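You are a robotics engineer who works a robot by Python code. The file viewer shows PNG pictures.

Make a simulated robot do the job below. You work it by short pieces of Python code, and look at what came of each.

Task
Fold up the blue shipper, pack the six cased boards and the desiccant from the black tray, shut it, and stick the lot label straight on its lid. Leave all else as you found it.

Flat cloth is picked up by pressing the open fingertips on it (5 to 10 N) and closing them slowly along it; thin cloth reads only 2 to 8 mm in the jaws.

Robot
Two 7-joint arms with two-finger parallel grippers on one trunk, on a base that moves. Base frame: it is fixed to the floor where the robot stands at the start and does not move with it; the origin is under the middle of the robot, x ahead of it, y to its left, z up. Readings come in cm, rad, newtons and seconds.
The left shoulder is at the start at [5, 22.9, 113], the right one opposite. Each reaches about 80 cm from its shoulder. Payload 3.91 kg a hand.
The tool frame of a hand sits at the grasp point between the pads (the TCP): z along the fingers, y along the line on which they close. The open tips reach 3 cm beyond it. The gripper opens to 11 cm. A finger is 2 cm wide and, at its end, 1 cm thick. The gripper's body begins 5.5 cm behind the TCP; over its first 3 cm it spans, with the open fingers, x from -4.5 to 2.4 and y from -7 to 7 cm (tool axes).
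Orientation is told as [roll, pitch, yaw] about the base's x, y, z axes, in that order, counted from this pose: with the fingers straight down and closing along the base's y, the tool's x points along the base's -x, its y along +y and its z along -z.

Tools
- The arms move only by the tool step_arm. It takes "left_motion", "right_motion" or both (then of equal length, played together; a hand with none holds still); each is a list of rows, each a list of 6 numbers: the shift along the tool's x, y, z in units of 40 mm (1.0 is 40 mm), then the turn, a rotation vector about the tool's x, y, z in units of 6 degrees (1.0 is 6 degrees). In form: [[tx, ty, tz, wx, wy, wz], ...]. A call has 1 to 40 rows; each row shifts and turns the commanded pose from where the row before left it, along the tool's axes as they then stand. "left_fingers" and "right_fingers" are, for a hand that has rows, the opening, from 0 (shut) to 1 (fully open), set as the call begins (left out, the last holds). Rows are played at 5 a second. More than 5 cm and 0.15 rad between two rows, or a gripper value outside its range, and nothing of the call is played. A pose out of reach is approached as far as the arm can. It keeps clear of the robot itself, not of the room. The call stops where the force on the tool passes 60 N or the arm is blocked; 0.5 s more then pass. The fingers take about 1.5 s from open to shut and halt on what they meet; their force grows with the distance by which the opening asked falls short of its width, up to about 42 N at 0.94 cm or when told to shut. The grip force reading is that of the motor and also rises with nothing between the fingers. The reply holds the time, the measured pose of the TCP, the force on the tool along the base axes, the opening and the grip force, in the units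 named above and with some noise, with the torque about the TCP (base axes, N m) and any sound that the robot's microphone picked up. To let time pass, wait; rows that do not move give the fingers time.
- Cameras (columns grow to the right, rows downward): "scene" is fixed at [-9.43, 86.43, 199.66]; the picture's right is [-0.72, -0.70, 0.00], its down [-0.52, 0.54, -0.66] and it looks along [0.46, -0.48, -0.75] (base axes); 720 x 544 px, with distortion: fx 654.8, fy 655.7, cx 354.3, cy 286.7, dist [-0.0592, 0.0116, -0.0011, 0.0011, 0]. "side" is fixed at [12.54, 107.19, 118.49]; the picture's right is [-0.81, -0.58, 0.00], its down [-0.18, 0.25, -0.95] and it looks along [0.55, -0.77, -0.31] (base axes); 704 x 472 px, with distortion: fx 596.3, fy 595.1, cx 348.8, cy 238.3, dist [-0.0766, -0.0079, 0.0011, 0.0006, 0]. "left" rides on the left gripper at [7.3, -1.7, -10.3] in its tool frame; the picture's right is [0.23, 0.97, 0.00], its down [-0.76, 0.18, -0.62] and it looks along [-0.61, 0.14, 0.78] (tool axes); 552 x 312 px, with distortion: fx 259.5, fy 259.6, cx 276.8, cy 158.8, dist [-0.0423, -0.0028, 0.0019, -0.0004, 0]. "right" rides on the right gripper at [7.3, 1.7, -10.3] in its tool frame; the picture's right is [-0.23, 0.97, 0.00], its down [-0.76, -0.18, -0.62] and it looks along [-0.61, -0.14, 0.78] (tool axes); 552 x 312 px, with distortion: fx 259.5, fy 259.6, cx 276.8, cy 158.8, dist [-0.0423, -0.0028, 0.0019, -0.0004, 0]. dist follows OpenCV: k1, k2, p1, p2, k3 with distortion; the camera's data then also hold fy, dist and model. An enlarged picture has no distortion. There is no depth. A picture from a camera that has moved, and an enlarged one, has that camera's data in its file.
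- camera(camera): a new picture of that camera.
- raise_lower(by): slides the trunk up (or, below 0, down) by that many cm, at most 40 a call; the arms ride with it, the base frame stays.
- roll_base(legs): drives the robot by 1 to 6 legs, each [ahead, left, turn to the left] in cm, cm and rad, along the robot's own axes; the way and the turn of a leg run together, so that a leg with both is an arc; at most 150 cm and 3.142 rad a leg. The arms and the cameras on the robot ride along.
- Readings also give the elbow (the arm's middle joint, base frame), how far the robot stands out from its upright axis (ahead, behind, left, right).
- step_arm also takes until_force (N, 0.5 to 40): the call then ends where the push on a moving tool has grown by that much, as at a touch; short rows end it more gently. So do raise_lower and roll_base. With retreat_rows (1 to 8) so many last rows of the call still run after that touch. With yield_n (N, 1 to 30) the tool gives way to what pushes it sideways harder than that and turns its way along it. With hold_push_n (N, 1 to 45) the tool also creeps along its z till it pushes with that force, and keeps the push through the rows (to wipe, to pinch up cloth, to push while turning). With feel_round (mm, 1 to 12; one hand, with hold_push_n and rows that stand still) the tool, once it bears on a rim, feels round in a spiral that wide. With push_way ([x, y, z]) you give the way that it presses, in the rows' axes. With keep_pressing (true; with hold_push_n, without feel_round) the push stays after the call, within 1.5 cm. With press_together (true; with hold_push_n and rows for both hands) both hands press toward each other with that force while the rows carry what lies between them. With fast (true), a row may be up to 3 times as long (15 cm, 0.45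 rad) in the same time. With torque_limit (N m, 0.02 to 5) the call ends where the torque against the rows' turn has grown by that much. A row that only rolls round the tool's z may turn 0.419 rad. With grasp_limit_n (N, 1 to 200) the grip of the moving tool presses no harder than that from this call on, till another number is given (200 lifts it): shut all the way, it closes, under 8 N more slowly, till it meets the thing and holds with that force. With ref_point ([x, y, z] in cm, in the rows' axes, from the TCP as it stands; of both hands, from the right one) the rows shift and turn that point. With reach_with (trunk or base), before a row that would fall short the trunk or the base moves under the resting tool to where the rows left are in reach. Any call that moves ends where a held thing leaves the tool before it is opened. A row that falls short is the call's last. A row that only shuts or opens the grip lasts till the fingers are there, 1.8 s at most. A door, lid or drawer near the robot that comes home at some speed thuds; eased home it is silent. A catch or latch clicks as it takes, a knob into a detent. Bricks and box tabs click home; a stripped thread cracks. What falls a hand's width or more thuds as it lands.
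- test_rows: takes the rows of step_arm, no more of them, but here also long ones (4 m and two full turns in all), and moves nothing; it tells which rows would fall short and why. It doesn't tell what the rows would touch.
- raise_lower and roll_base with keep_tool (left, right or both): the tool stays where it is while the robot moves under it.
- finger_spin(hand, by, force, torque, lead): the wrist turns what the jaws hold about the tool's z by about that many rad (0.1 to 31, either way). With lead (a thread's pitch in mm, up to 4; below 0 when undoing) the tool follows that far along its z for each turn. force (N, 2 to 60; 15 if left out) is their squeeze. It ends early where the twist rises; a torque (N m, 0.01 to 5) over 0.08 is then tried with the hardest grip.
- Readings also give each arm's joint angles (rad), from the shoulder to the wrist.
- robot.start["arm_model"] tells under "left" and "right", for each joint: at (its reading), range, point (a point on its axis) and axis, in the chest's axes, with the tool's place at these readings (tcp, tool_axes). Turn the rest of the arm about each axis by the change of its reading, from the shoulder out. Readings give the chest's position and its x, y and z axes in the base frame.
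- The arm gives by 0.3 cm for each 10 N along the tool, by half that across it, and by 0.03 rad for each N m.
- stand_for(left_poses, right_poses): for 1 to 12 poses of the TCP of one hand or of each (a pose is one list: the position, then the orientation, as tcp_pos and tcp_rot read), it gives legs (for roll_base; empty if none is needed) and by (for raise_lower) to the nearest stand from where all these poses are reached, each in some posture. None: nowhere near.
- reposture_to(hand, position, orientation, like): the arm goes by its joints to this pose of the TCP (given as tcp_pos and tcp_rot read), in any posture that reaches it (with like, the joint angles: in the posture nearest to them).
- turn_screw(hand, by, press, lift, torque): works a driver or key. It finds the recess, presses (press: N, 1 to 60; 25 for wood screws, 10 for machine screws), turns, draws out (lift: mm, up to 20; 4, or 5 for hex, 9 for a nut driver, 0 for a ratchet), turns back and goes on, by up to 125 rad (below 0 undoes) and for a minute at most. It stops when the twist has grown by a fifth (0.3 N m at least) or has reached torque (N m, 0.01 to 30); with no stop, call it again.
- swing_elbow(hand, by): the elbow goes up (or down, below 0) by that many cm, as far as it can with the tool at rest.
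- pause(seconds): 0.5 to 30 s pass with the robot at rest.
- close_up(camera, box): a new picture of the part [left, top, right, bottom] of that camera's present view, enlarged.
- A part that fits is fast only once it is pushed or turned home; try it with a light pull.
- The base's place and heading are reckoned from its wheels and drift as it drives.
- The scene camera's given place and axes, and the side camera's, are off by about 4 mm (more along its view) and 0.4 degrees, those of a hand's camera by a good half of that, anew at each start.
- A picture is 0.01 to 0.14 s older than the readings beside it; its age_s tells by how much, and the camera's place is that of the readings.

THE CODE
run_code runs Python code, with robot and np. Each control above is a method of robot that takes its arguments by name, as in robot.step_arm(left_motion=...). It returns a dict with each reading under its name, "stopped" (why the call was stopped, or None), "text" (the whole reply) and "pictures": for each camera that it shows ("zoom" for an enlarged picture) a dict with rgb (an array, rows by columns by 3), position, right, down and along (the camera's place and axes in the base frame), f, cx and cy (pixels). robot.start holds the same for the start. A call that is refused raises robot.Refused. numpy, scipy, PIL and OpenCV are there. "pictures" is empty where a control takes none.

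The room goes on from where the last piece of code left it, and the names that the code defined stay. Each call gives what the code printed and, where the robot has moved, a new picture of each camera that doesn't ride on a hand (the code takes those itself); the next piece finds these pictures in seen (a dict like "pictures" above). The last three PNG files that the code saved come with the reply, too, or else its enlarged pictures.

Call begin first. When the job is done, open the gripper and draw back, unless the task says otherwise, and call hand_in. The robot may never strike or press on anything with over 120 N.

Request:
begin()

```text
The code runs in /workdir/runs/start0.
t: 0.0
left_tcp_pos: [38.81, 14.9, 110.56]
left_tcp_rot: [0.002, 0.001, 0.0]
left_ft_force: [-0.7, 1.0, -0.6]
left_moment: [0.0, 0.0, 0.04]
left_grip_width: 11.0
left_grip_force: 0.0
left_joint angles: [1.693, 0.674, -1.166, 1.911, -1.302, 1.984, -1.827]
left_elbow: [30.14, 40.4, 116.81]
right_tcp_pos: [33.14, -11.83, 115.51]
right_tcp_rot: [0.002, 0.0, -0.001]
right_ft_force: [-0.2, 0.3, 0.1]
right_moment: [-0.01, 0.0, 0.03]
right_grip_width: 11.0
right_grip_force: 0.0
right_joint angles: [1.854, 0.592, -1.134, 1.965, 2.056, -2.0, 1.536]
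right_elbow: [30.33, -38.57, 121.16]
trunk travel left (down, up): [-35.0, 15.3]
robot x, y, heading: [-0.04, -0.01, -0.001]
stands out: [43.4, 29.5, 47.6, 45.5]
chest position: [0.03, -0.04, 113.07]
chest axes: [[1.0, 0.0, 0.0], [0.0, 1.0, 0.0], [0.0, 0.0, 1.0]]
at 0 s; pictures: scene, side
```

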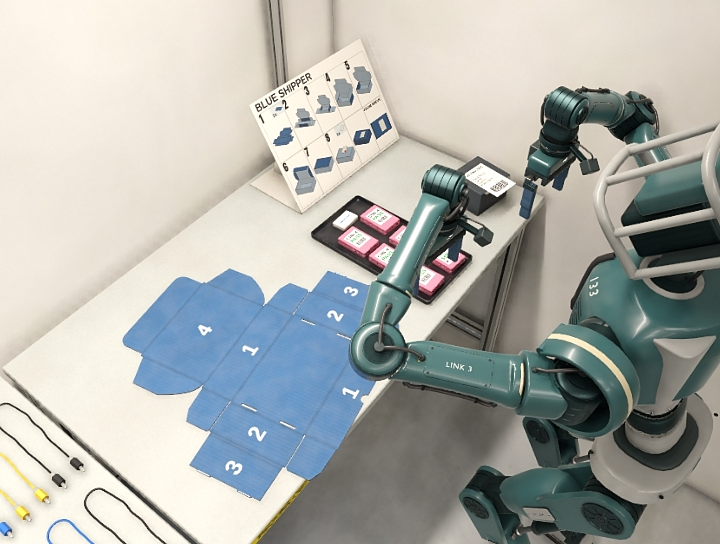

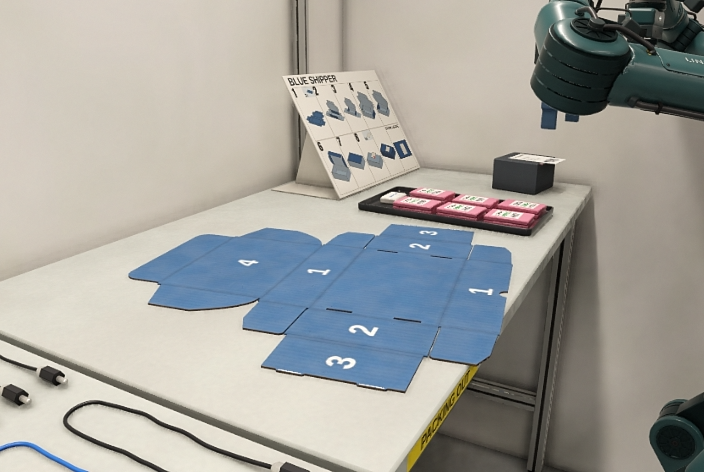

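```python
from PIL import Image
import cv2
print(robot.start.keys())
def save(p,name):
    Image.fromarray(np.asarray(p['rgb']).astype(np.uint8)).save(name)
r=robot.close_up(camera='scene',box=[240,30,420,220]); save(r['pictures']['zoom'],'a.png')
r=robot.close_up(camera='side',box=[275,60,425,205]); save(r['pictures']['zoom'],'b.png')
r=robot.close_up(camera='scene',box=[110,250,400,520]); save(r['pictures']['zoom'],'c.png')
print({k:(v if k!='rgb' else v.shape) for k,v in r['pictures']['zoom'].items()})
print(robot.start['arm_model'])
```

```text
dict_keys(['stopped', 'text', 't', 'left_tcp_pos', 'left_tcp_rot', 'left_ft_force', 'left_moment', 'left_grip_width', 'left_grip_force', 'left_joint angles', 'left_elbow', 'right_tcp_pos', 'right_tcp_rot', 'right_ft_force', 'right_moment', 'right_grip_width', 'right_grip_force', 'right_joint angles', 'right_elbow', 'trunk travel left (down, up)', 'robot x, y, heading', 'stands out', 'chest position', 'chest axes', 'pictures', 'arm_model'])
{'position': array([ -9.43,  86.43, 199.66]), 'right': array([-0.7172, -0.6969,  0.    ]), 'down': array([-0.5219,  0.5371, -0.6627]), 'along': array([ 0.4618, -0.4753, -0.7489]), 'f': 1305.6, 'cx': 562.0, 'cy': 73.4, 'age_s': 0.097, 'rgb': (546, 720, 3)}
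{'left': {'at': [1.69279, 0.67317, -1.16623, 1.91061, -1.30202, 1.98461, -1.82753], 'range': [[-1.15192, 2.96706], [-0.40143, 2.56563], [-2.56563, 2.56563], [0.03491, 2.51327], [-2.86234, 2.86234], [-2.00713, 2.00713], [-3.00197, 3.00197]], 'point': [[5.0, 16.46, 0.0], [5.0, 22.9, 0.0], [12.22, 28.7, 0.88], [30.1, 40.79, 3.87], [34.14, 32.99, 8.22], [38.89, 14.93, 16.43], [38.89, 14.92, 10.93]], 'axis': [[0.0, -1.0, 0.0], [-0.1217, 0.0, 0.9926], [-0.776, -0.6235, -0.0951], [0.3555, -0.3078, -0.8826], [-0.2326, 0.8854, -0.4024], [0.9672, 0.254, 0.0], [-0.0001, 0.0004, 1.0]], 'slides': [False, False, False, False, False, False, False], 'tcp': [38.89, 14.92, -2.57], 'tool_axes': [[-1.0, -0.0001, -0.0001], [-0.0001, 1.0, -0.0004], [0.0001, -0.0004, -1.0]]}, 'right': {'at': [1.85302, 0.59184, -1.13429, 1.96472, 2.05582, -1.99945, 1.53537], 'range': [[-1.15192, 2.96706], [-0.40143, 2.56563], [-2.56563, 2.56563], [0.03491, 2.51327], [-2.86234, 2.86234], [-2.00713, 2.00713], [-3.00197, 3.00197]], 'point': [[5.0, -16.46, 0.0], [5.0, -22.9, 0.0], [12.41, -28.09, 2.15], [30.45, -38.69, 8.26], [32.52, -30.42, 13.1], [33.21, -11.88, 21.6], [33.21, -11.88, 16.1]], 'axis': [[0.0, -1.0, 0.0], [0.2786, 0.0, -0.9604], [0.7971, -0.5578, 0.2312], [-0.4789, -0.3509, 0.8047], [0.0337, 0.9086, 0.4163], [0.9993, -0.0368, -0.0006], [-0.0005, 0.0006, -1.0]], 'slides': [False, False, False, False, False, False, False], 'tcp': [33.2, -11.87, 2.6], 'tool_axes': [[-1.0, 0.0015, 0.0006], [0.0015, 1.0, 0.0006], [-0.0005, 0.0006, -1.0]]}}
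at 0 s; pictures: a.png, b.png, c.png
```

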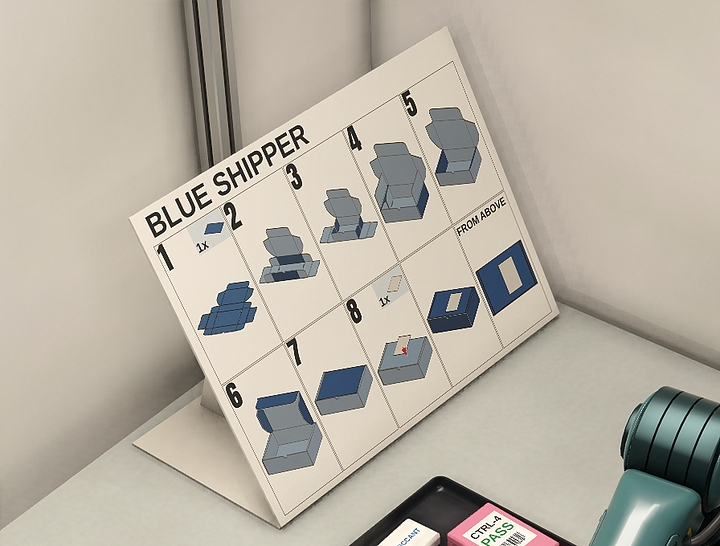

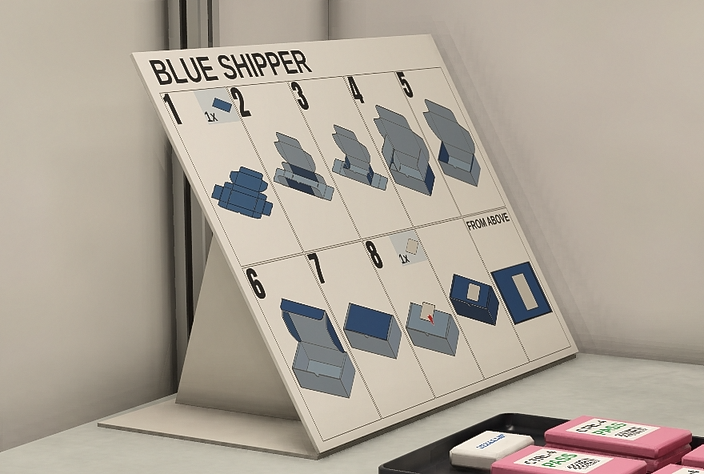

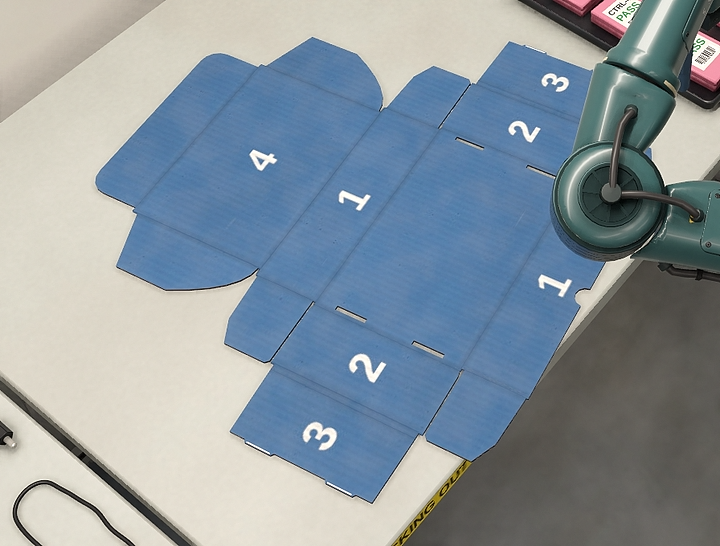

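```python
r=robot.close_up(camera='scene',box=[265,85,345,155]); save(r['pictures']['zoom'],'a.png')
r=robot.close_up(camera='scene',box=[310,55,390,125]); save(r['pictures']['zoom'],'b.png')
r=robot.close_up(camera='scene',box=[285,105,405,200]); save(r['pictures']['zoom'],'c.png')
```

```text
at 0 s; pictures: a.png, b.png, c.png
```

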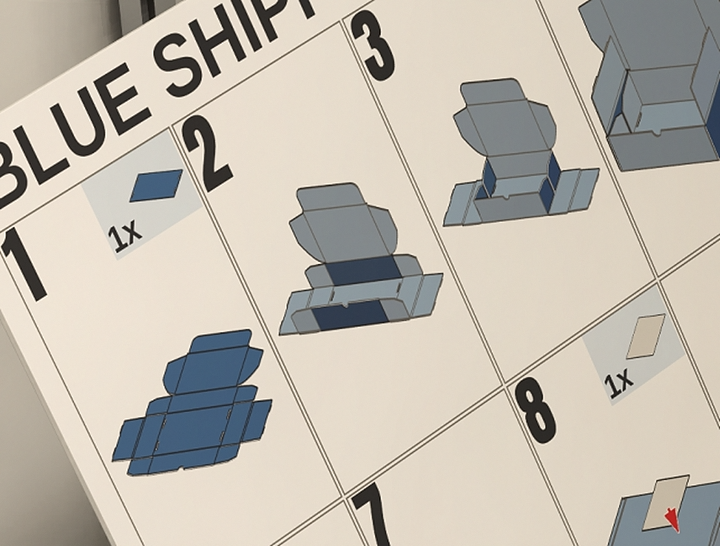

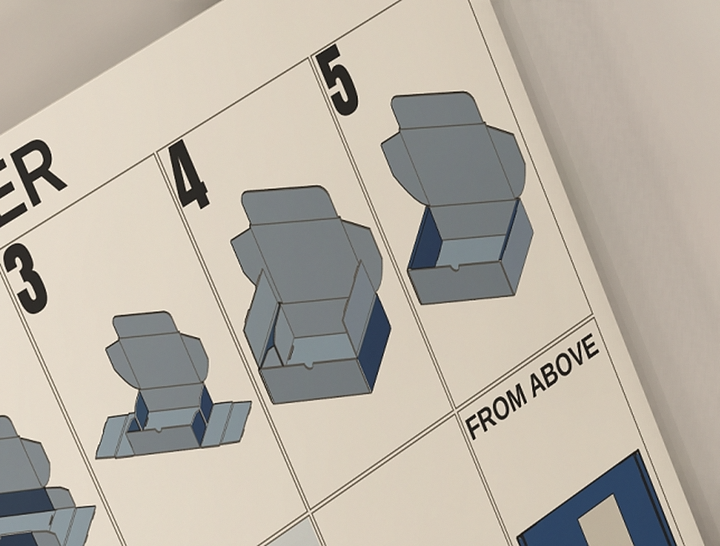

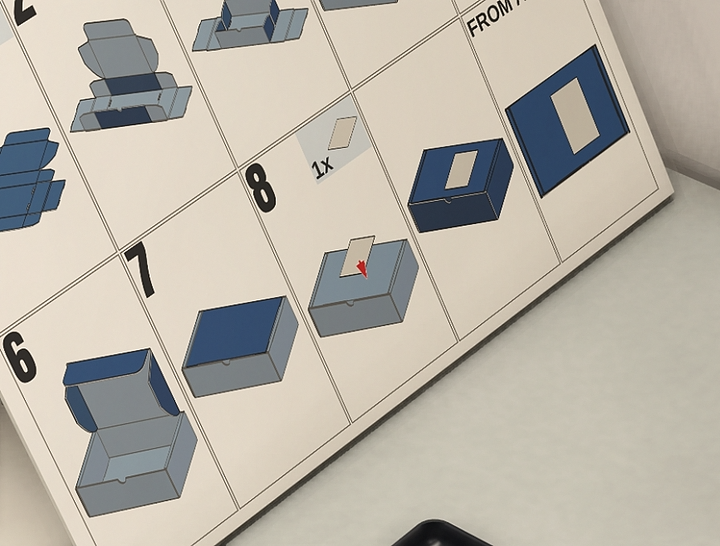

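```python
r=robot.close_up(camera='scene',box=[300,150,530,320]); save(r['pictures']['zoom'],'a.png')
r=robot.close_up(camera='side',box=[350,130,600,260]); save(r['pictures']['zoom'],'b.png')
r=robot.close_up(camera='side',box=[110,190,540,420]); save(r['pictures']['zoom'],'c.png')
```

```text
at 0 s; pictures: a.png, b.png, c.png
```

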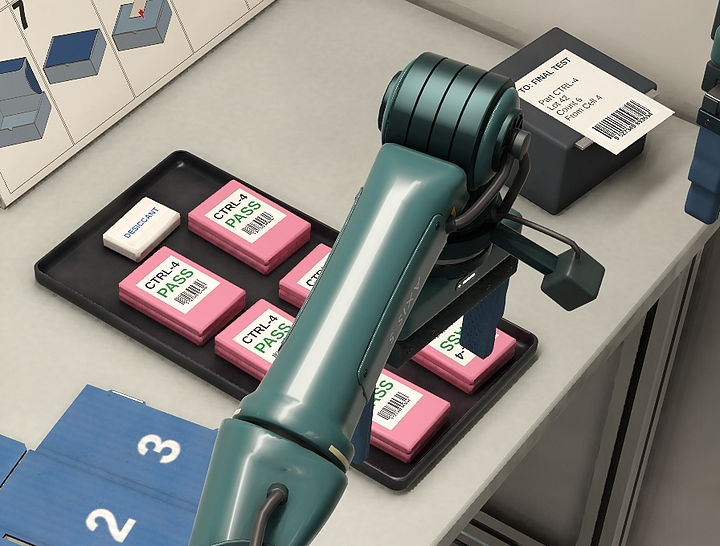

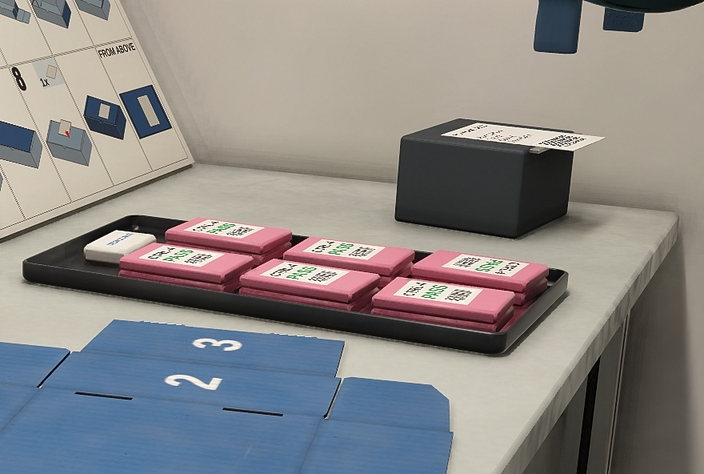

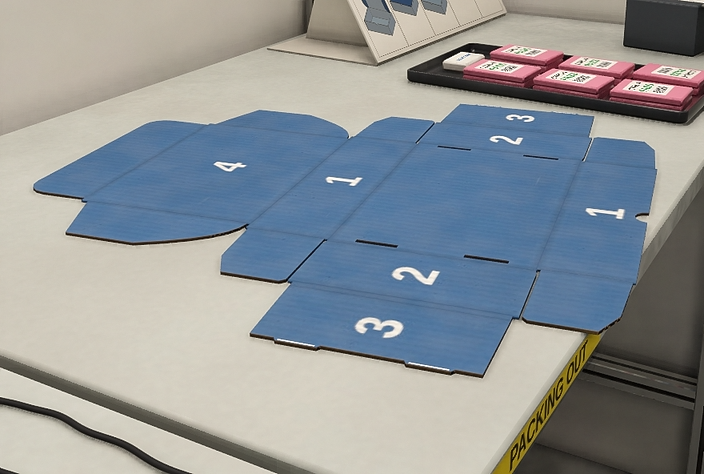

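```python
from scipy.spatial.transform import Rotation as Rot
np.set_printoptions(precision=2,suppress=True,linewidth=160)
for c in ['scene','side']:
    print({k:(v if k!='rgb' else v.shape) for k,v in robot.start['pictures'][c].items()})
def ray(p,uv):
    fx=p['f']; fy=p.get('fy',fx)
    K=np.array([[fx,0,p['cx']],[0,fy,p['cy']],[0,0,1.]])
    d=p.get('dist',None)
    if d is not None:
        n=cv2.undistortPoints(np.array([[uv]],float),K,np.array(d,float))[0,0]
    else:
        n=np.array([(uv[0]-p['cx'])/fx,(uv[1]-p['cy'])/fy])
    v=n[0]*np.array(p['right'])+n[1]*np.array(p['down'])+np.array(p['along'])
    return np.array(p['position'],float),v/np.linalg.norm(v)
def onz(p,uv,z):
    o,v=ray(p,uv); return o+v*(z-o[2])/v[2]
def onplane(p,uv,P0,n):
    o,v=ray(p,uv); n=np.array(n,float); return o+v*((np.array(P0)-o)@n)/(v@n)
def tri(*pairs):
    A=np.zeros((3,3));b=np.zeros(3);rs=[]
    for p,uv in pairs:
        o,v=ray(p,uv);M=np.eye(3)-np.outer(v,v);A+=M;b+=M@o;rs.append((o,M))
    X=np.linalg.solve(A,b)
    return X,[round(float(np.linalg.norm(M@(X-o))),2) for o,M in rs]
def proj(p,X):
    X=np.atleast_2d(np.array(X,float))-np.array(p['position'])
    c=np.stack([X@np.array(p['right']),X@np.array(p['down']),X@np.array(p['along'])],1)
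    fx=p['f']; fy=p.get('fy',fx)
    K=np.array([[fx,0,p['cx']],[0,fy,p['cy']],[0,0,1.]])
    d=p.get('dist',None)
    uv,_=cv2.projectPoints(c,np.zeros(3),np.zeros(3),K,np.array(d,float) if d is not None else np.zeros(5))
    return uv[:,0,:]
def zoom(cam,box,name=None):
    r=robot.close_up(camera=cam,box=[int(x) for x in box]); p=r['pictures']['zoom']
    if name: save(p,name)
    return p
def cam(c,name=None,scale=1):
    r=robot.camera(camera=c); p=r['pictures'][c]
    if name:
        im=Image.fromarray(np.asarray(p['rgb']).astype(np.uint8))
        if scale!=1: im=im.resize((int(im.width*scale),int(im.height*scale)),Image.LANCZOS)
        im.save(name)
    return p
pS=zoom('scene',[110,250,400,520]); pD=zoom('side',[110,190,540,420])
for n,a,b in [('3L near corner',(372,502),(482,375)),('3L far corner',(231,432),(251,334)),('3R far',(510,42),(459,104)),('wingL',(117,267),(66,233)),('wingR',(313,38),(259,110))]:
    print(n,tri((pS,a),(pD,b)))
```

```text
{'position': array([ -9.43,  86.43, 199.66]), 'right': array([-0.72, -0.7 ,  0.  ]), 'down': array([-0.52,  0.54, -0.66]), 'along': array([ 0.46, -0.48, -0.75]), 'f': 654.8, 'cx': 354.3, 'cy': 286.7, 'fy': 655.7, 'dist': array([-0.06,  0.01, -0.  ,  0.  ,  0.  ]), 'model': 'radial', 'age_s': 0.097, 'rgb': (544, 720, 3)}
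{'position': array([ 12.54, 107.19, 118.49]), 'right': array([-0.81, -0.58,  0.  ]), 'down': array([-0.18,  0.25, -0.95]), 'along': array([ 0.55, -0.77, -0.31]), 'f': 596.3, 'cx': 348.8, 'cy': 238.3, 'fy': 595.1, 'dist': array([-0.08, -0.01,  0.  ,  0.  ,  0.  ]), 'model': 'radial', 'age_s': 0.055, 'rgb': (472, 704, 3)}
3L near corner (array([37.04, 63.39, 86.64]), [0.28, 0.28])
3L far corner (array([51.37, 68.22, 86.9 ]), [0.21, 0.21])
3R far (array([68.5 , 15.39, 86.49]), [0.26, 0.26])
wingL (array([74.3 , 65.45, 86.96]), [0.08, 0.08])
wingR (array([85.36, 31.36, 86.77]), [0.15, 0.15])
at 0 s; pictures: 011_zoom.png, 012_zoom.png
```

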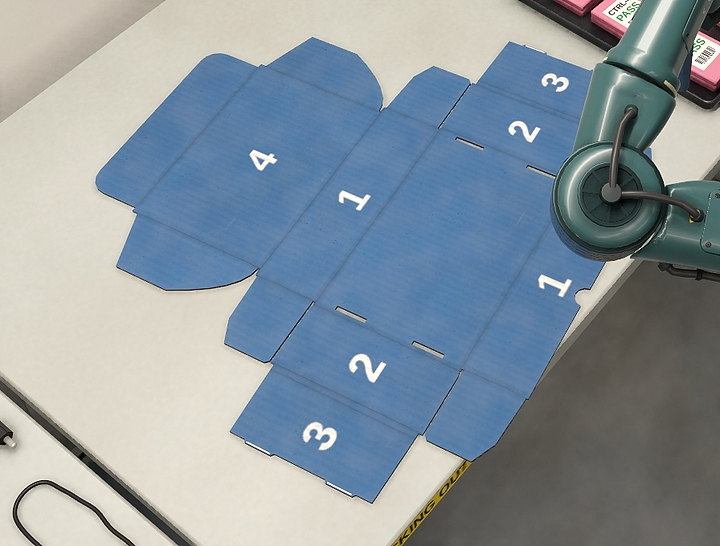

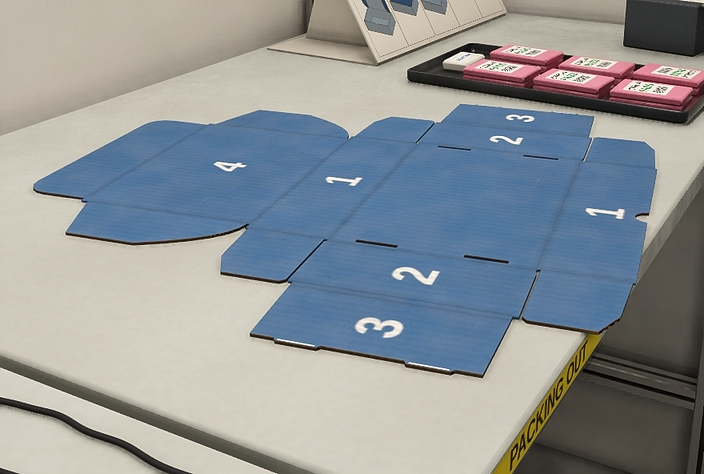

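```python
def ortho(p,z,xr,yr,s=8,name=None,grid=10,T=None):
    # picture: up = +x, left = +y ; T maps (a,b)->world xy
    xs=np.arange(xr[1],xr[0],-1/s); ys=np.arange(yr[1],yr[0],-1/s)
    X,Y=np.meshgrid(xs,ys,indexing='ij')
    P=np.stack([X.ravel(),Y.ravel(),np.full(X.size,z)],1)
    if T is not None: P=T(P)
    Q=P-np.array(p['position'])
    c=np.stack([Q@np.array(p['right']),Q@np.array(p['down']),Q@np.array(p['along'])],1)
    bad=c[:,2]<1
    x=c[:,0]/c[:,2]; y=c[:,1]/c[:,2]
    d=p.get('dist',None)
    if d is not None:
        r2=x*x+y*y; bad|=r2>2.2; k=1+d[0]*r2+d[1]*r2*r2
        x,y=x*k+2*d[2]*x*y+d[3]*(r2+2*x*x),y*k+d[2]*(r2+2*y*y)+2*d[3]*x*y
    u=(x*p['f']+p['cx']); v=(y*p.get('fy',p['f'])+p['cy']); u[bad]=-10
    im=cv2.remap(np.asarray(p['rgb']).astype(np.uint8),u.reshape(X.shape).astype(np.float32),v.reshape(X.shape).astype(np.float32),cv2.INTER_CUBIC)
    im=np.ascontiguousarray(im)
    if grid:
        ov=im.copy()
        for gx in np.arange(np.ceil(xr[0]/grid)*grid,xr[1],grid):
            r=int(round((xr[1]-gx)*s)); cv2.line(ov,(0,r),(im.shape[1],r),(255,255,0),1); cv2.putText(im,'%g'%gx,(2,r-2),0,0.4,(255,0,0),1);cv2.putText(ov,'%g'%gx,(2,r-2),0,0.4,(255,0,0),1)
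        for gy in np.arange(np.ceil(yr[0]/grid)*grid,yr[1],grid):
            cc=int(round((yr[1]-gy)*s)); cv2.line(ov,(cc,0),(cc,im.shape[0]),(255,255,0),1); cv2.putText(im,'%g'%gy,(cc+2,12),0,0.4,(255,0,0),1);cv2.putText(ov,'%g'%gy,(cc+2,12),0,0.4,(255,0,0),1)
        im=cv2.addWeighted(im,0.7,ov,0.3,0)
    if name: Image.fromarray(im).save(name)
    return im
p=cam('scene')
ortho(p,86.6,(10,130),(-50,110),7,'a.png')
p=cam('side')
ortho(p,86.6,(10,130),(-50,110),7,'b.png');
```

```text
at 0 s; pictures: a.png, b.png
```

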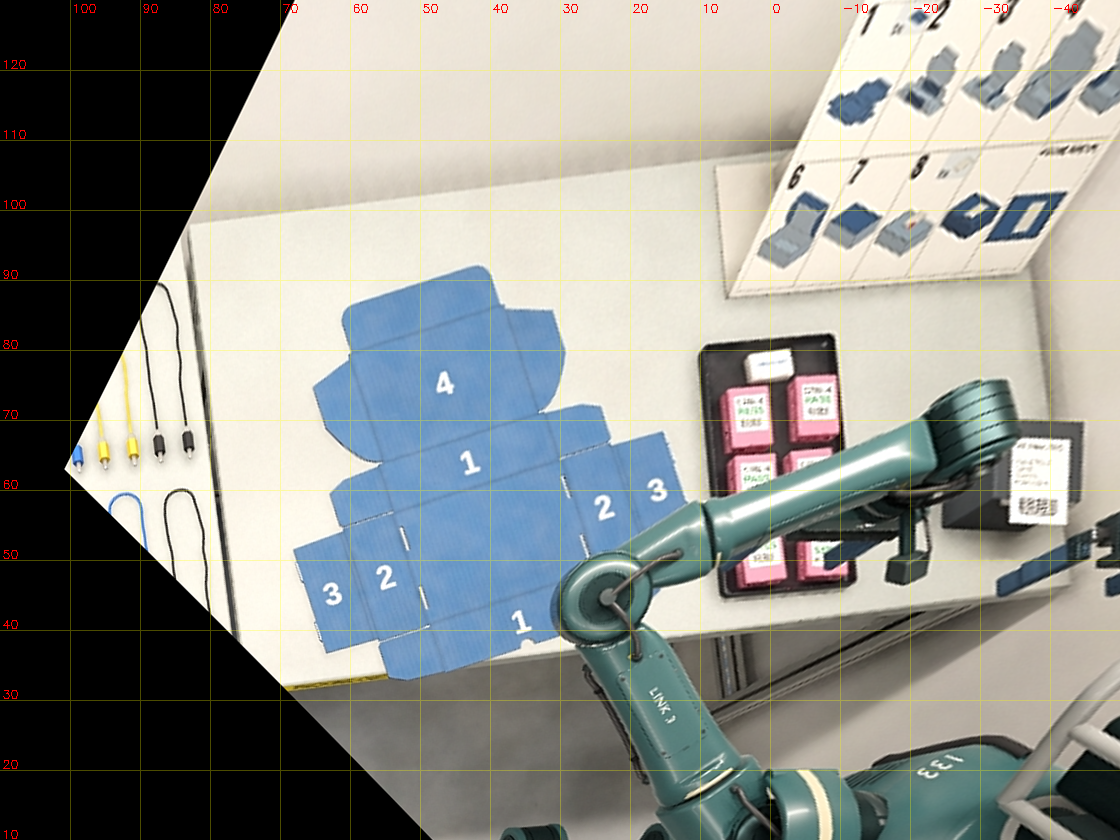

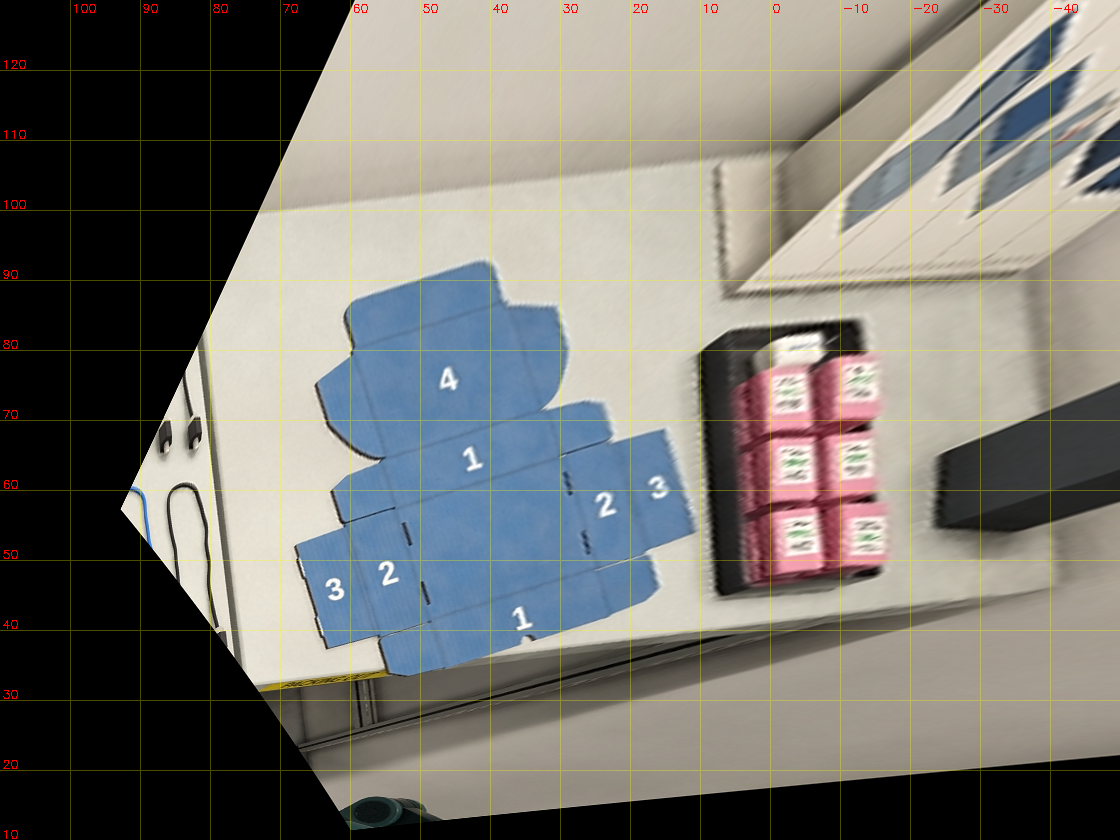

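```python
R0=np.diag([-1.,1,-1])
def rpy2R(r): return Rot.from_euler('xyz',r).as_matrix()@R0
def R2rpy(R): return Rot.from_matrix(R@R0).as_euler('xyz')
def Rx(d): return Rot.from_euler('x',d,degrees=True).as_matrix()
def Ry(d): return Rot.from_euler('y',d,degrees=True).as_matrix()
def Rz(d): return Rot.from_euler('z',d,degrees=True).as_matrix()
def Rax(a,d): a=np.array(a,float); return Rot.from_rotvec(a/np.linalg.norm(a)*np.radians(d)).as_matrix()
def A(*x): return np.array(x,float)
def unit(v): v=np.array(v,float); return v/np.linalg.norm(v)
S=dict(robot.start)
def upd(r):
    for k,v in r.items():
        if k not in('pictures',): S[k]=v
    return r
def pose(h): return np.array(S[h+'_tcp_pos'],float),rpy2R(S[h+'_tcp_rot'])
def rows_from(p,R,seq):
    rows=[]
    for q,Q in seq:
        t=R.T@(q-p)/4.0; w=Rot.from_matrix(R.T@Q).as_rotvec()/np.radians(6)
        rows.append([float(x) for x in list(t)+list(w)]); p,R=q,Q
    return rows
def nsteps(a,b,ds,da):
    d=np.linalg.norm(b[0]-a[0]); an=np.degrees(Rot.from_matrix(a[1].T@b[1]).magnitude())
    return max(1,int(np.ceil(max(d/ds,an/da)-1e-6)))
def interp(a,b,n):
    rv=Rot.from_matrix(a[1].T@b[1]).as_rotvec()
    return [(a[0]+(b[0]-a[0])*k/n,a[1]@Rot.from_rotvec(rv*k/n).as_matrix()) for k in range(1,n+1)]
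print(robot.camera(camera='left')['text'])
cam('left','a.png',2);cam('right','b.png',2);
r=robot.test_rows(left_motion=[[0,0,1,0,0,0]]); print(r)
```

```text
taken
{'stopped': None, 'text': 'every row is in reach', 'every row is in reach': '', 'pictures': {}}
at 0 s; pictures: scene, side, a.png, b.png
```

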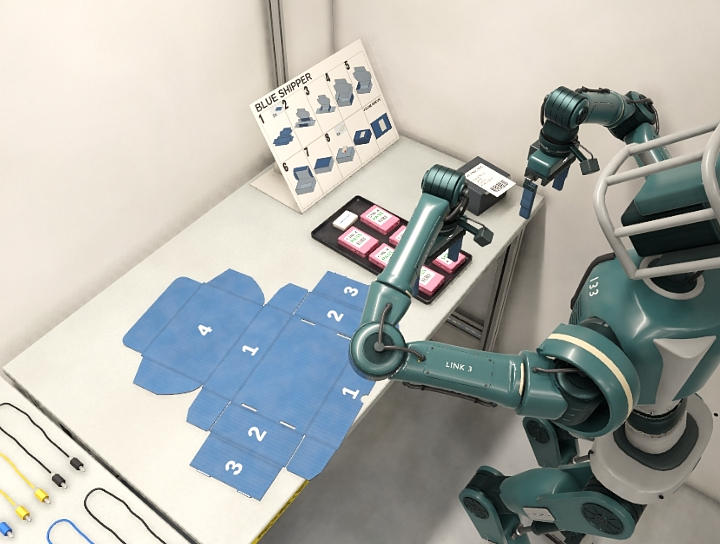

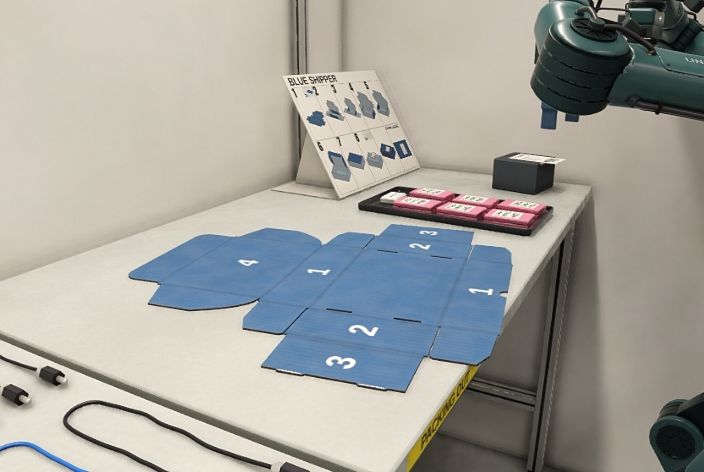

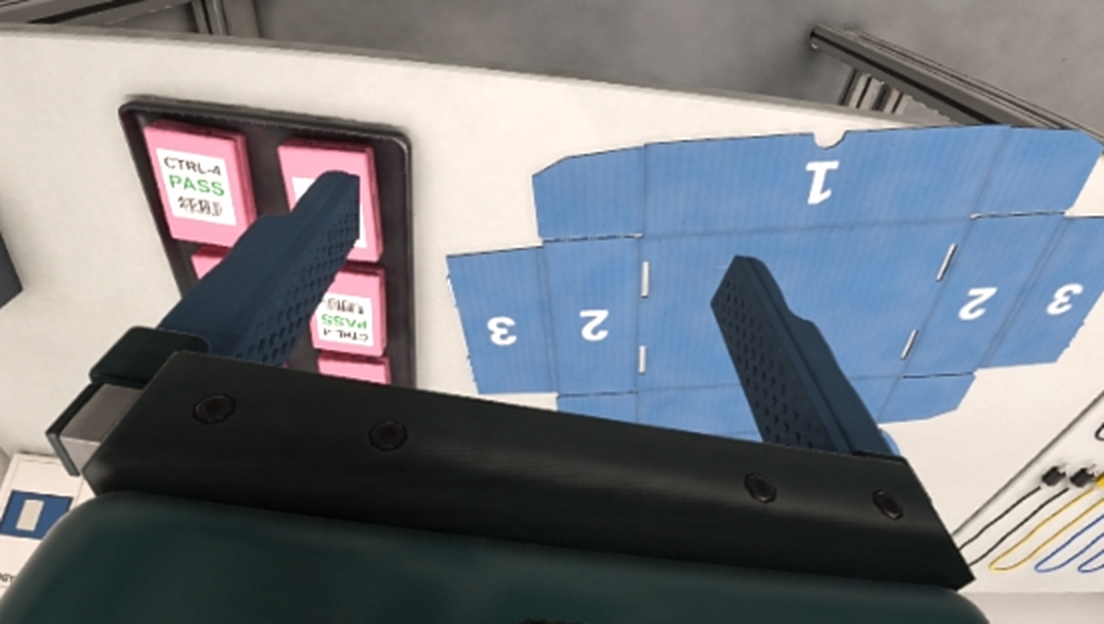

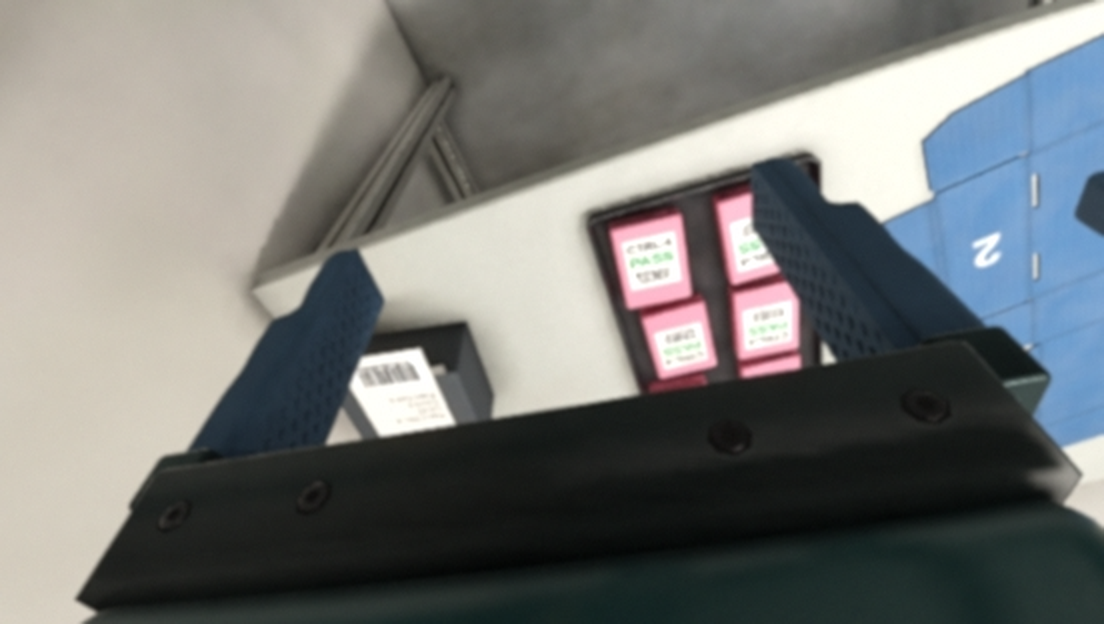

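```python
AM=robot.start['arm_model']
def fk(h,q,full=False):
    m=AM[h]; R=np.eye(3); t=np.zeros(3); pts=[];axs=[]
    for i in range(7):
        a=np.array(m['axis'][i]); a=a/np.linalg.norm(a); P=np.array(m['point'][i])
        pts.append(R@P+t); axs.append(R@a)
        Ri=Rot.from_rotvec(a*(q[i]-m['at'][i])).as_matrix()
        t=t+R@(P-Ri@P); R=R@Ri
    p=R@np.array(m['tcp'])+t; T=R@np.array(m['tool_axes']).T
    return (p,T,np.array(pts),np.array(axs)) if full else (p,T)
def chest():
    return np.array(S['chest position'],float),np.array(S['chest axes'],float).T
def step(L=None,Rr=None,lf=None,rf=None,quiet=False,**kw):
    a={}
    if L is not None: a['left_motion']=rows_from(*pose('left'),L)
    if Rr is not None: a['right_motion']=rows_from(*pose('right'),Rr)
    if lf is not None: a['left_fingers']=lf
    if rf is not None: a['right_fingers']=rf
    r=upd(robot.step_arm(**a,**kw))
    if not quiet: rep(r,[h for h,x in(('left',L),('right',Rr)) if x is not None],dict(left=L,right=Rr))
    return r
def rep(r,hs=('left','right'),tg=None):
    for h in hs:
        p,R=pose(h); e=''
        if tg and tg.get(h): e=' err %s %.1fdeg'%(p-tg[h][-1][0],np.degrees(Rot.from_matrix(R.T@tg[h][-1][1]).magnitude()))
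        print(h[0].upper(),p,np.degrees(S[h+'_tcp_rot']).round(1),'F',np.array(S[h+'_ft_force']),'w',S[h+'_grip_width'],S[h+'_grip_force'],e)
    if r.get('stopped'): print('  STOPPED:',r['stopped'])
    for k in r:
        if k not in robot.start and k not in ('stopped',): print('  ',k,r[k])
p,R=pose('left')
pl=cam('left'); print('foot',onz(pl,(408,18),0))
r=step(L=interp((p,R),(p+A(0,4,3),Ry(35)@R),8),lf=0)
print(r['text'])
pl=cam('left','a.png',2)
ortho(pl,0,(-40,100),(-70,100),5,'b.png');
```

```text
foot [38.39 71.85  0.  ]
L [ 38.85  18.82 113.6 ] [-0.3 34.7 -0.1] F [ 0.   0.6 -0.5] w 0.01 32.9  err [ 0.04 -0.08  0.04] 0.5deg
   left joints allow a turn about the tool's z of [0.698, -5.585]
t: 2.0
left_tcp_pos: [38.85, 18.82, 113.6]
left_tcp_rot: [-0.006, 0.606, -0.002]
left_ft_force: [0.0, 0.6, -0.5]
left_moment: [0.0, -0.02, 0.01]
left_grip_width: 0.01
left_grip_force: 32.9
left_joint angles: [2.175, 0.602, -1.96, 1.478, -0.621, 2.009, -2.244]
left_elbow: [27.4, 39.15, 127.39]
right_tcp_pos: [33.14, -11.84, 115.48]
right_tcp_rot: [0.002, 0.0, -0.001]
right_ft_force: [0.0, -0.4, 0.8]
right_moment: [0.04, 0.01, 0.02]
right_grip_width: 11.0
right_grip_force: 0.1
right_joint angles: [1.854, 0.592, -1.134, 1.965, 2.056, -2.0, 1.536]
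right_elbow: [30.45, -38.57, 121.26]
left joints allow a turn about the tool's z of: [0.698, -5.585]
trunk travel left (down, up): [-35.0, 15.3]
robot x, y, heading: [-0.04, -0.01, -0.001]
stands out: [55.6, 29.5, 46.2, 45.5]
chest position: [0.03, -0.05, 113.05]
chest axes: [[1.0, 0.0, 0.0], [0.0, 1.0, 0.0001], [0.0, -0.0001, 1.0]]
at 2 s; pictures: scene, side, a.png, b.png
```

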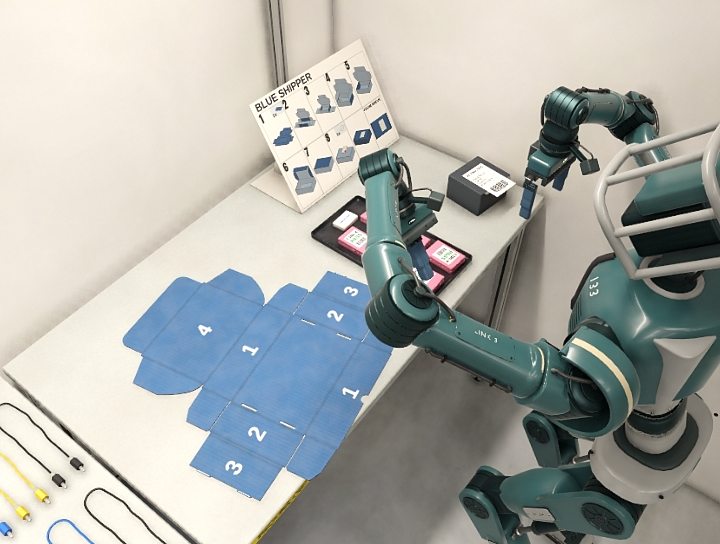

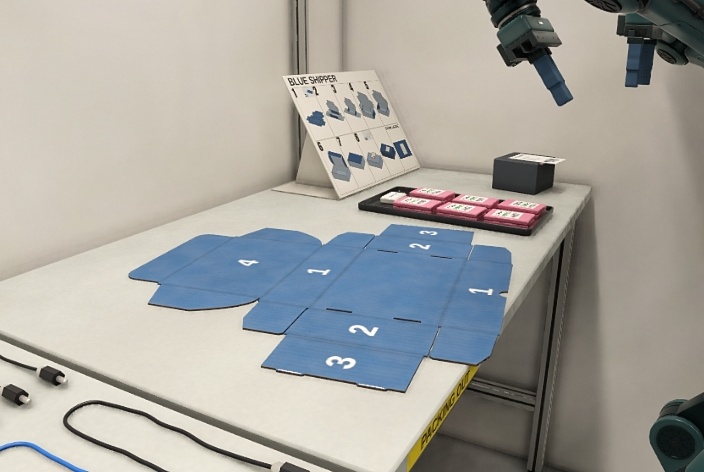

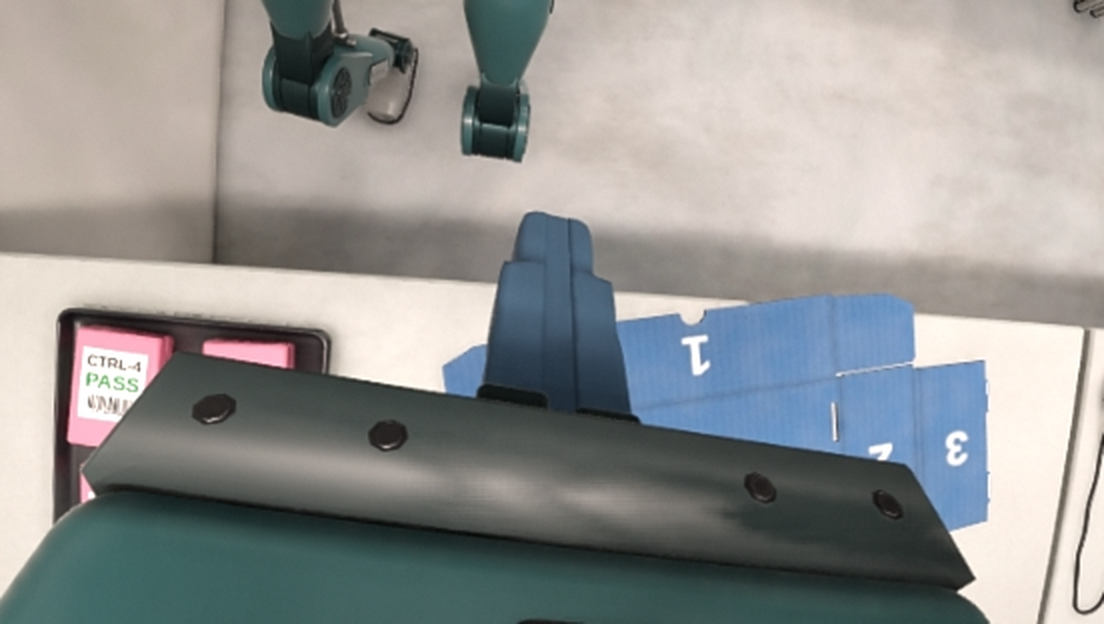

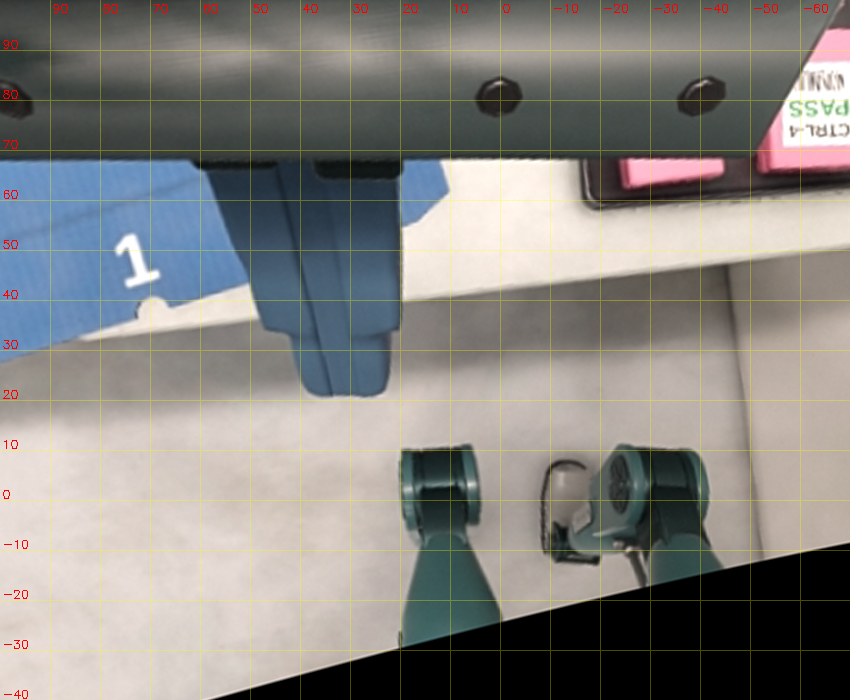

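```python
p,R=pose('left')
step(L=interp((p,R),(p,R0),8))
r=upd(robot.raise_lower(by=8)); 
r=upd(robot.roll_base(legs=[[0,35,0],[0,0,0.108]])); print(r['text'])
```

```text
L [ 38.75  18.93 113.5 ] [ 0.2  0.3 -0.1] F [ 0.   1.1 -0.5] w 0.01 31.9  err [-0.1   0.11 -0.1 ] 0.4deg
   left joints allow a turn about the tool's z of [0.873, -5.411]
t: 9.9
left_tcp_pos: [36.79, 58.65, 121.43]
left_tcp_rot: [0.002, 0.008, 0.104]
left_ft_force: [0.4, 0.9, -0.5]
left_moment: [-0.02, 0.0, -0.01]
left_grip_width: 0.01
left_grip_force: 32.2
left_joint angles: [2.363, 0.78, -1.916, 1.874, -0.979, 1.649, -2.124]
left_elbow: [17.66, 81.14, 137.05]
right_tcp_pos: [34.36, 27.46, 123.54]
right_tcp_rot: [0.0, 0.0, 0.103]
right_ft_force: [-0.2, -0.2, 0.5]
right_moment: [0.04, 0.01, 0.0]
right_grip_width: 11.0
right_grip_force: 0.1
right_joint angles: [1.854, 0.592, -1.136, 1.965, 2.054, -1.998, 1.534]
right_elbow: [34.34, 0.57, 129.36]
trunk travel left (down, up): [-43.0, 7.3]
robot x, y, heading: [-0.07, 35.97, 0.105]
stands out: [43.7, 29.5, 50.2, 45.5]
chest position: [0.17, 35.79, 121.06]
chest axes: [[0.9945, 0.1046, 0.0], [-0.1046, 0.9945, 0.0001], [0.0, -0.0001, 1.0]]
at 10 s; pictures: scene, side
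```

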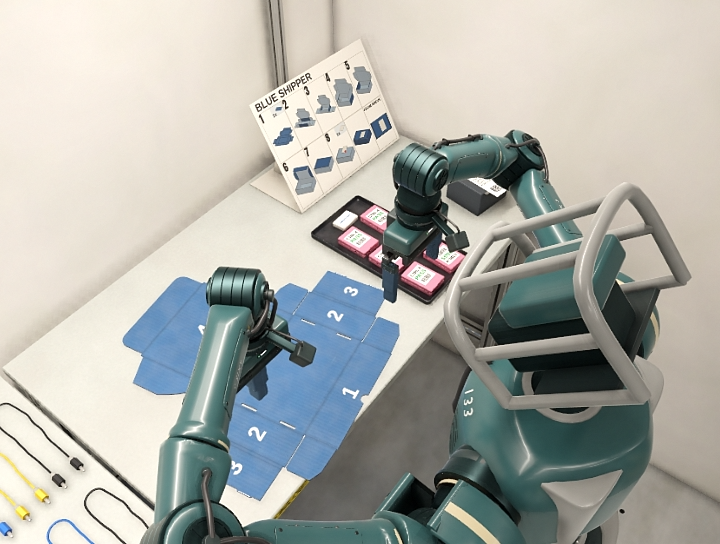

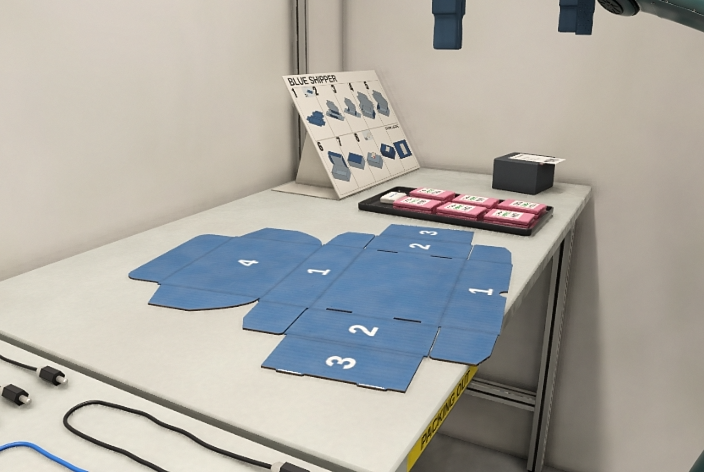

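```python
def move(h,p,R=None,f=None,ds=3.5,da=7,quiet=False,hold=0,**kw):
    a=pose(h); R=a[1] if R is None else R
    b=(np.array(p,float),R); seq=interp(a,b,nsteps(a,b,ds,da))+[b]*hold
    r=None
    for i in range(0,len(seq),40):
        s=seq[i:i+40]; q=quiet or i+40<len(seq)
        r=step(L=s,lf=f,quiet=q,**kw) if h=='left' else step(Rr=s,rf=f,quiet=q,**kw)
        if r.get('stopped'):
            if q: print('STOPPED',r['stopped'])
            break
    return r
def rep(r,hs=('left','right'),tg=None):
    for h in hs:
        p,R=pose(h); e=''
        if tg and tg.get(h): e=' err %s %.1fdeg'%(p-tg[h][-1][0],np.degrees(Rot.from_matrix(R.T@tg[h][-1][1]).magnitude()))
        print(h[0].upper(),p,np.degrees(S[h+'_tcp_rot']).round(1),'F',np.array(S[h+'_ft_force']),'w',S[h+'_grip_width'],S[h+'_grip_force'],e)
    if r.get('stopped'): print('  STOPPED:',r['stopped'])
    for k in r:
        if k not in robot.start and 'joints allow' not in k: print('  ',k,r[k])
move('right',A(34,10,118))
views=[]
move('left',A(52,46,112),Rz(18)@R0,f=1); views.append(cam('left'))
ortho(views[-1],86.6,(25,85),(5,75),14,'a.png',grid=5)
move('left',A(54,50,104),Rz(18)@Ry(10)@R0); views.append(cam('left'))
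ortho(views[-1],86.6,(25,85),(5,75),14,'b.png',grid=5)
move('left',A(52,32,104),Rz(18)@Ry(10)@R0); views.append(cam('left'))
ortho(views[-1],86.6,(25,85),(5,75),14,'c.png',grid=5);
```

```text
R [ 34.1   10.06 117.99] [0.3 0.  6. ] F [-0.4 -0.2  0.3] w 11.0 0.0  err [ 0.1   0.06 -0.01] 0.3deg
L [ 51.84  46.28 111.94] [ 0.2  0.1 18.2] F [-1.4 -0.2 -0.4] w 10.99 0.1  err [-0.16  0.28 -0.06] 0.2deg
L [ 53.98  49.69 103.88] [ 0.1 10.1 17.9] F [ 0.   0.9 -0.1] w 10.99 0.2  err [-0.02 -0.31 -0.12] 0.2deg
L [ 52.44  32.11 104.35] [-0.1  9.9 17.8] F [-0.3  0.3  0.5] w 10.99 0.1  err [0.44 0.11 0.35] 0.2deg
at 16 s; pictures: scene, side, a.png, b.png, c.png
```

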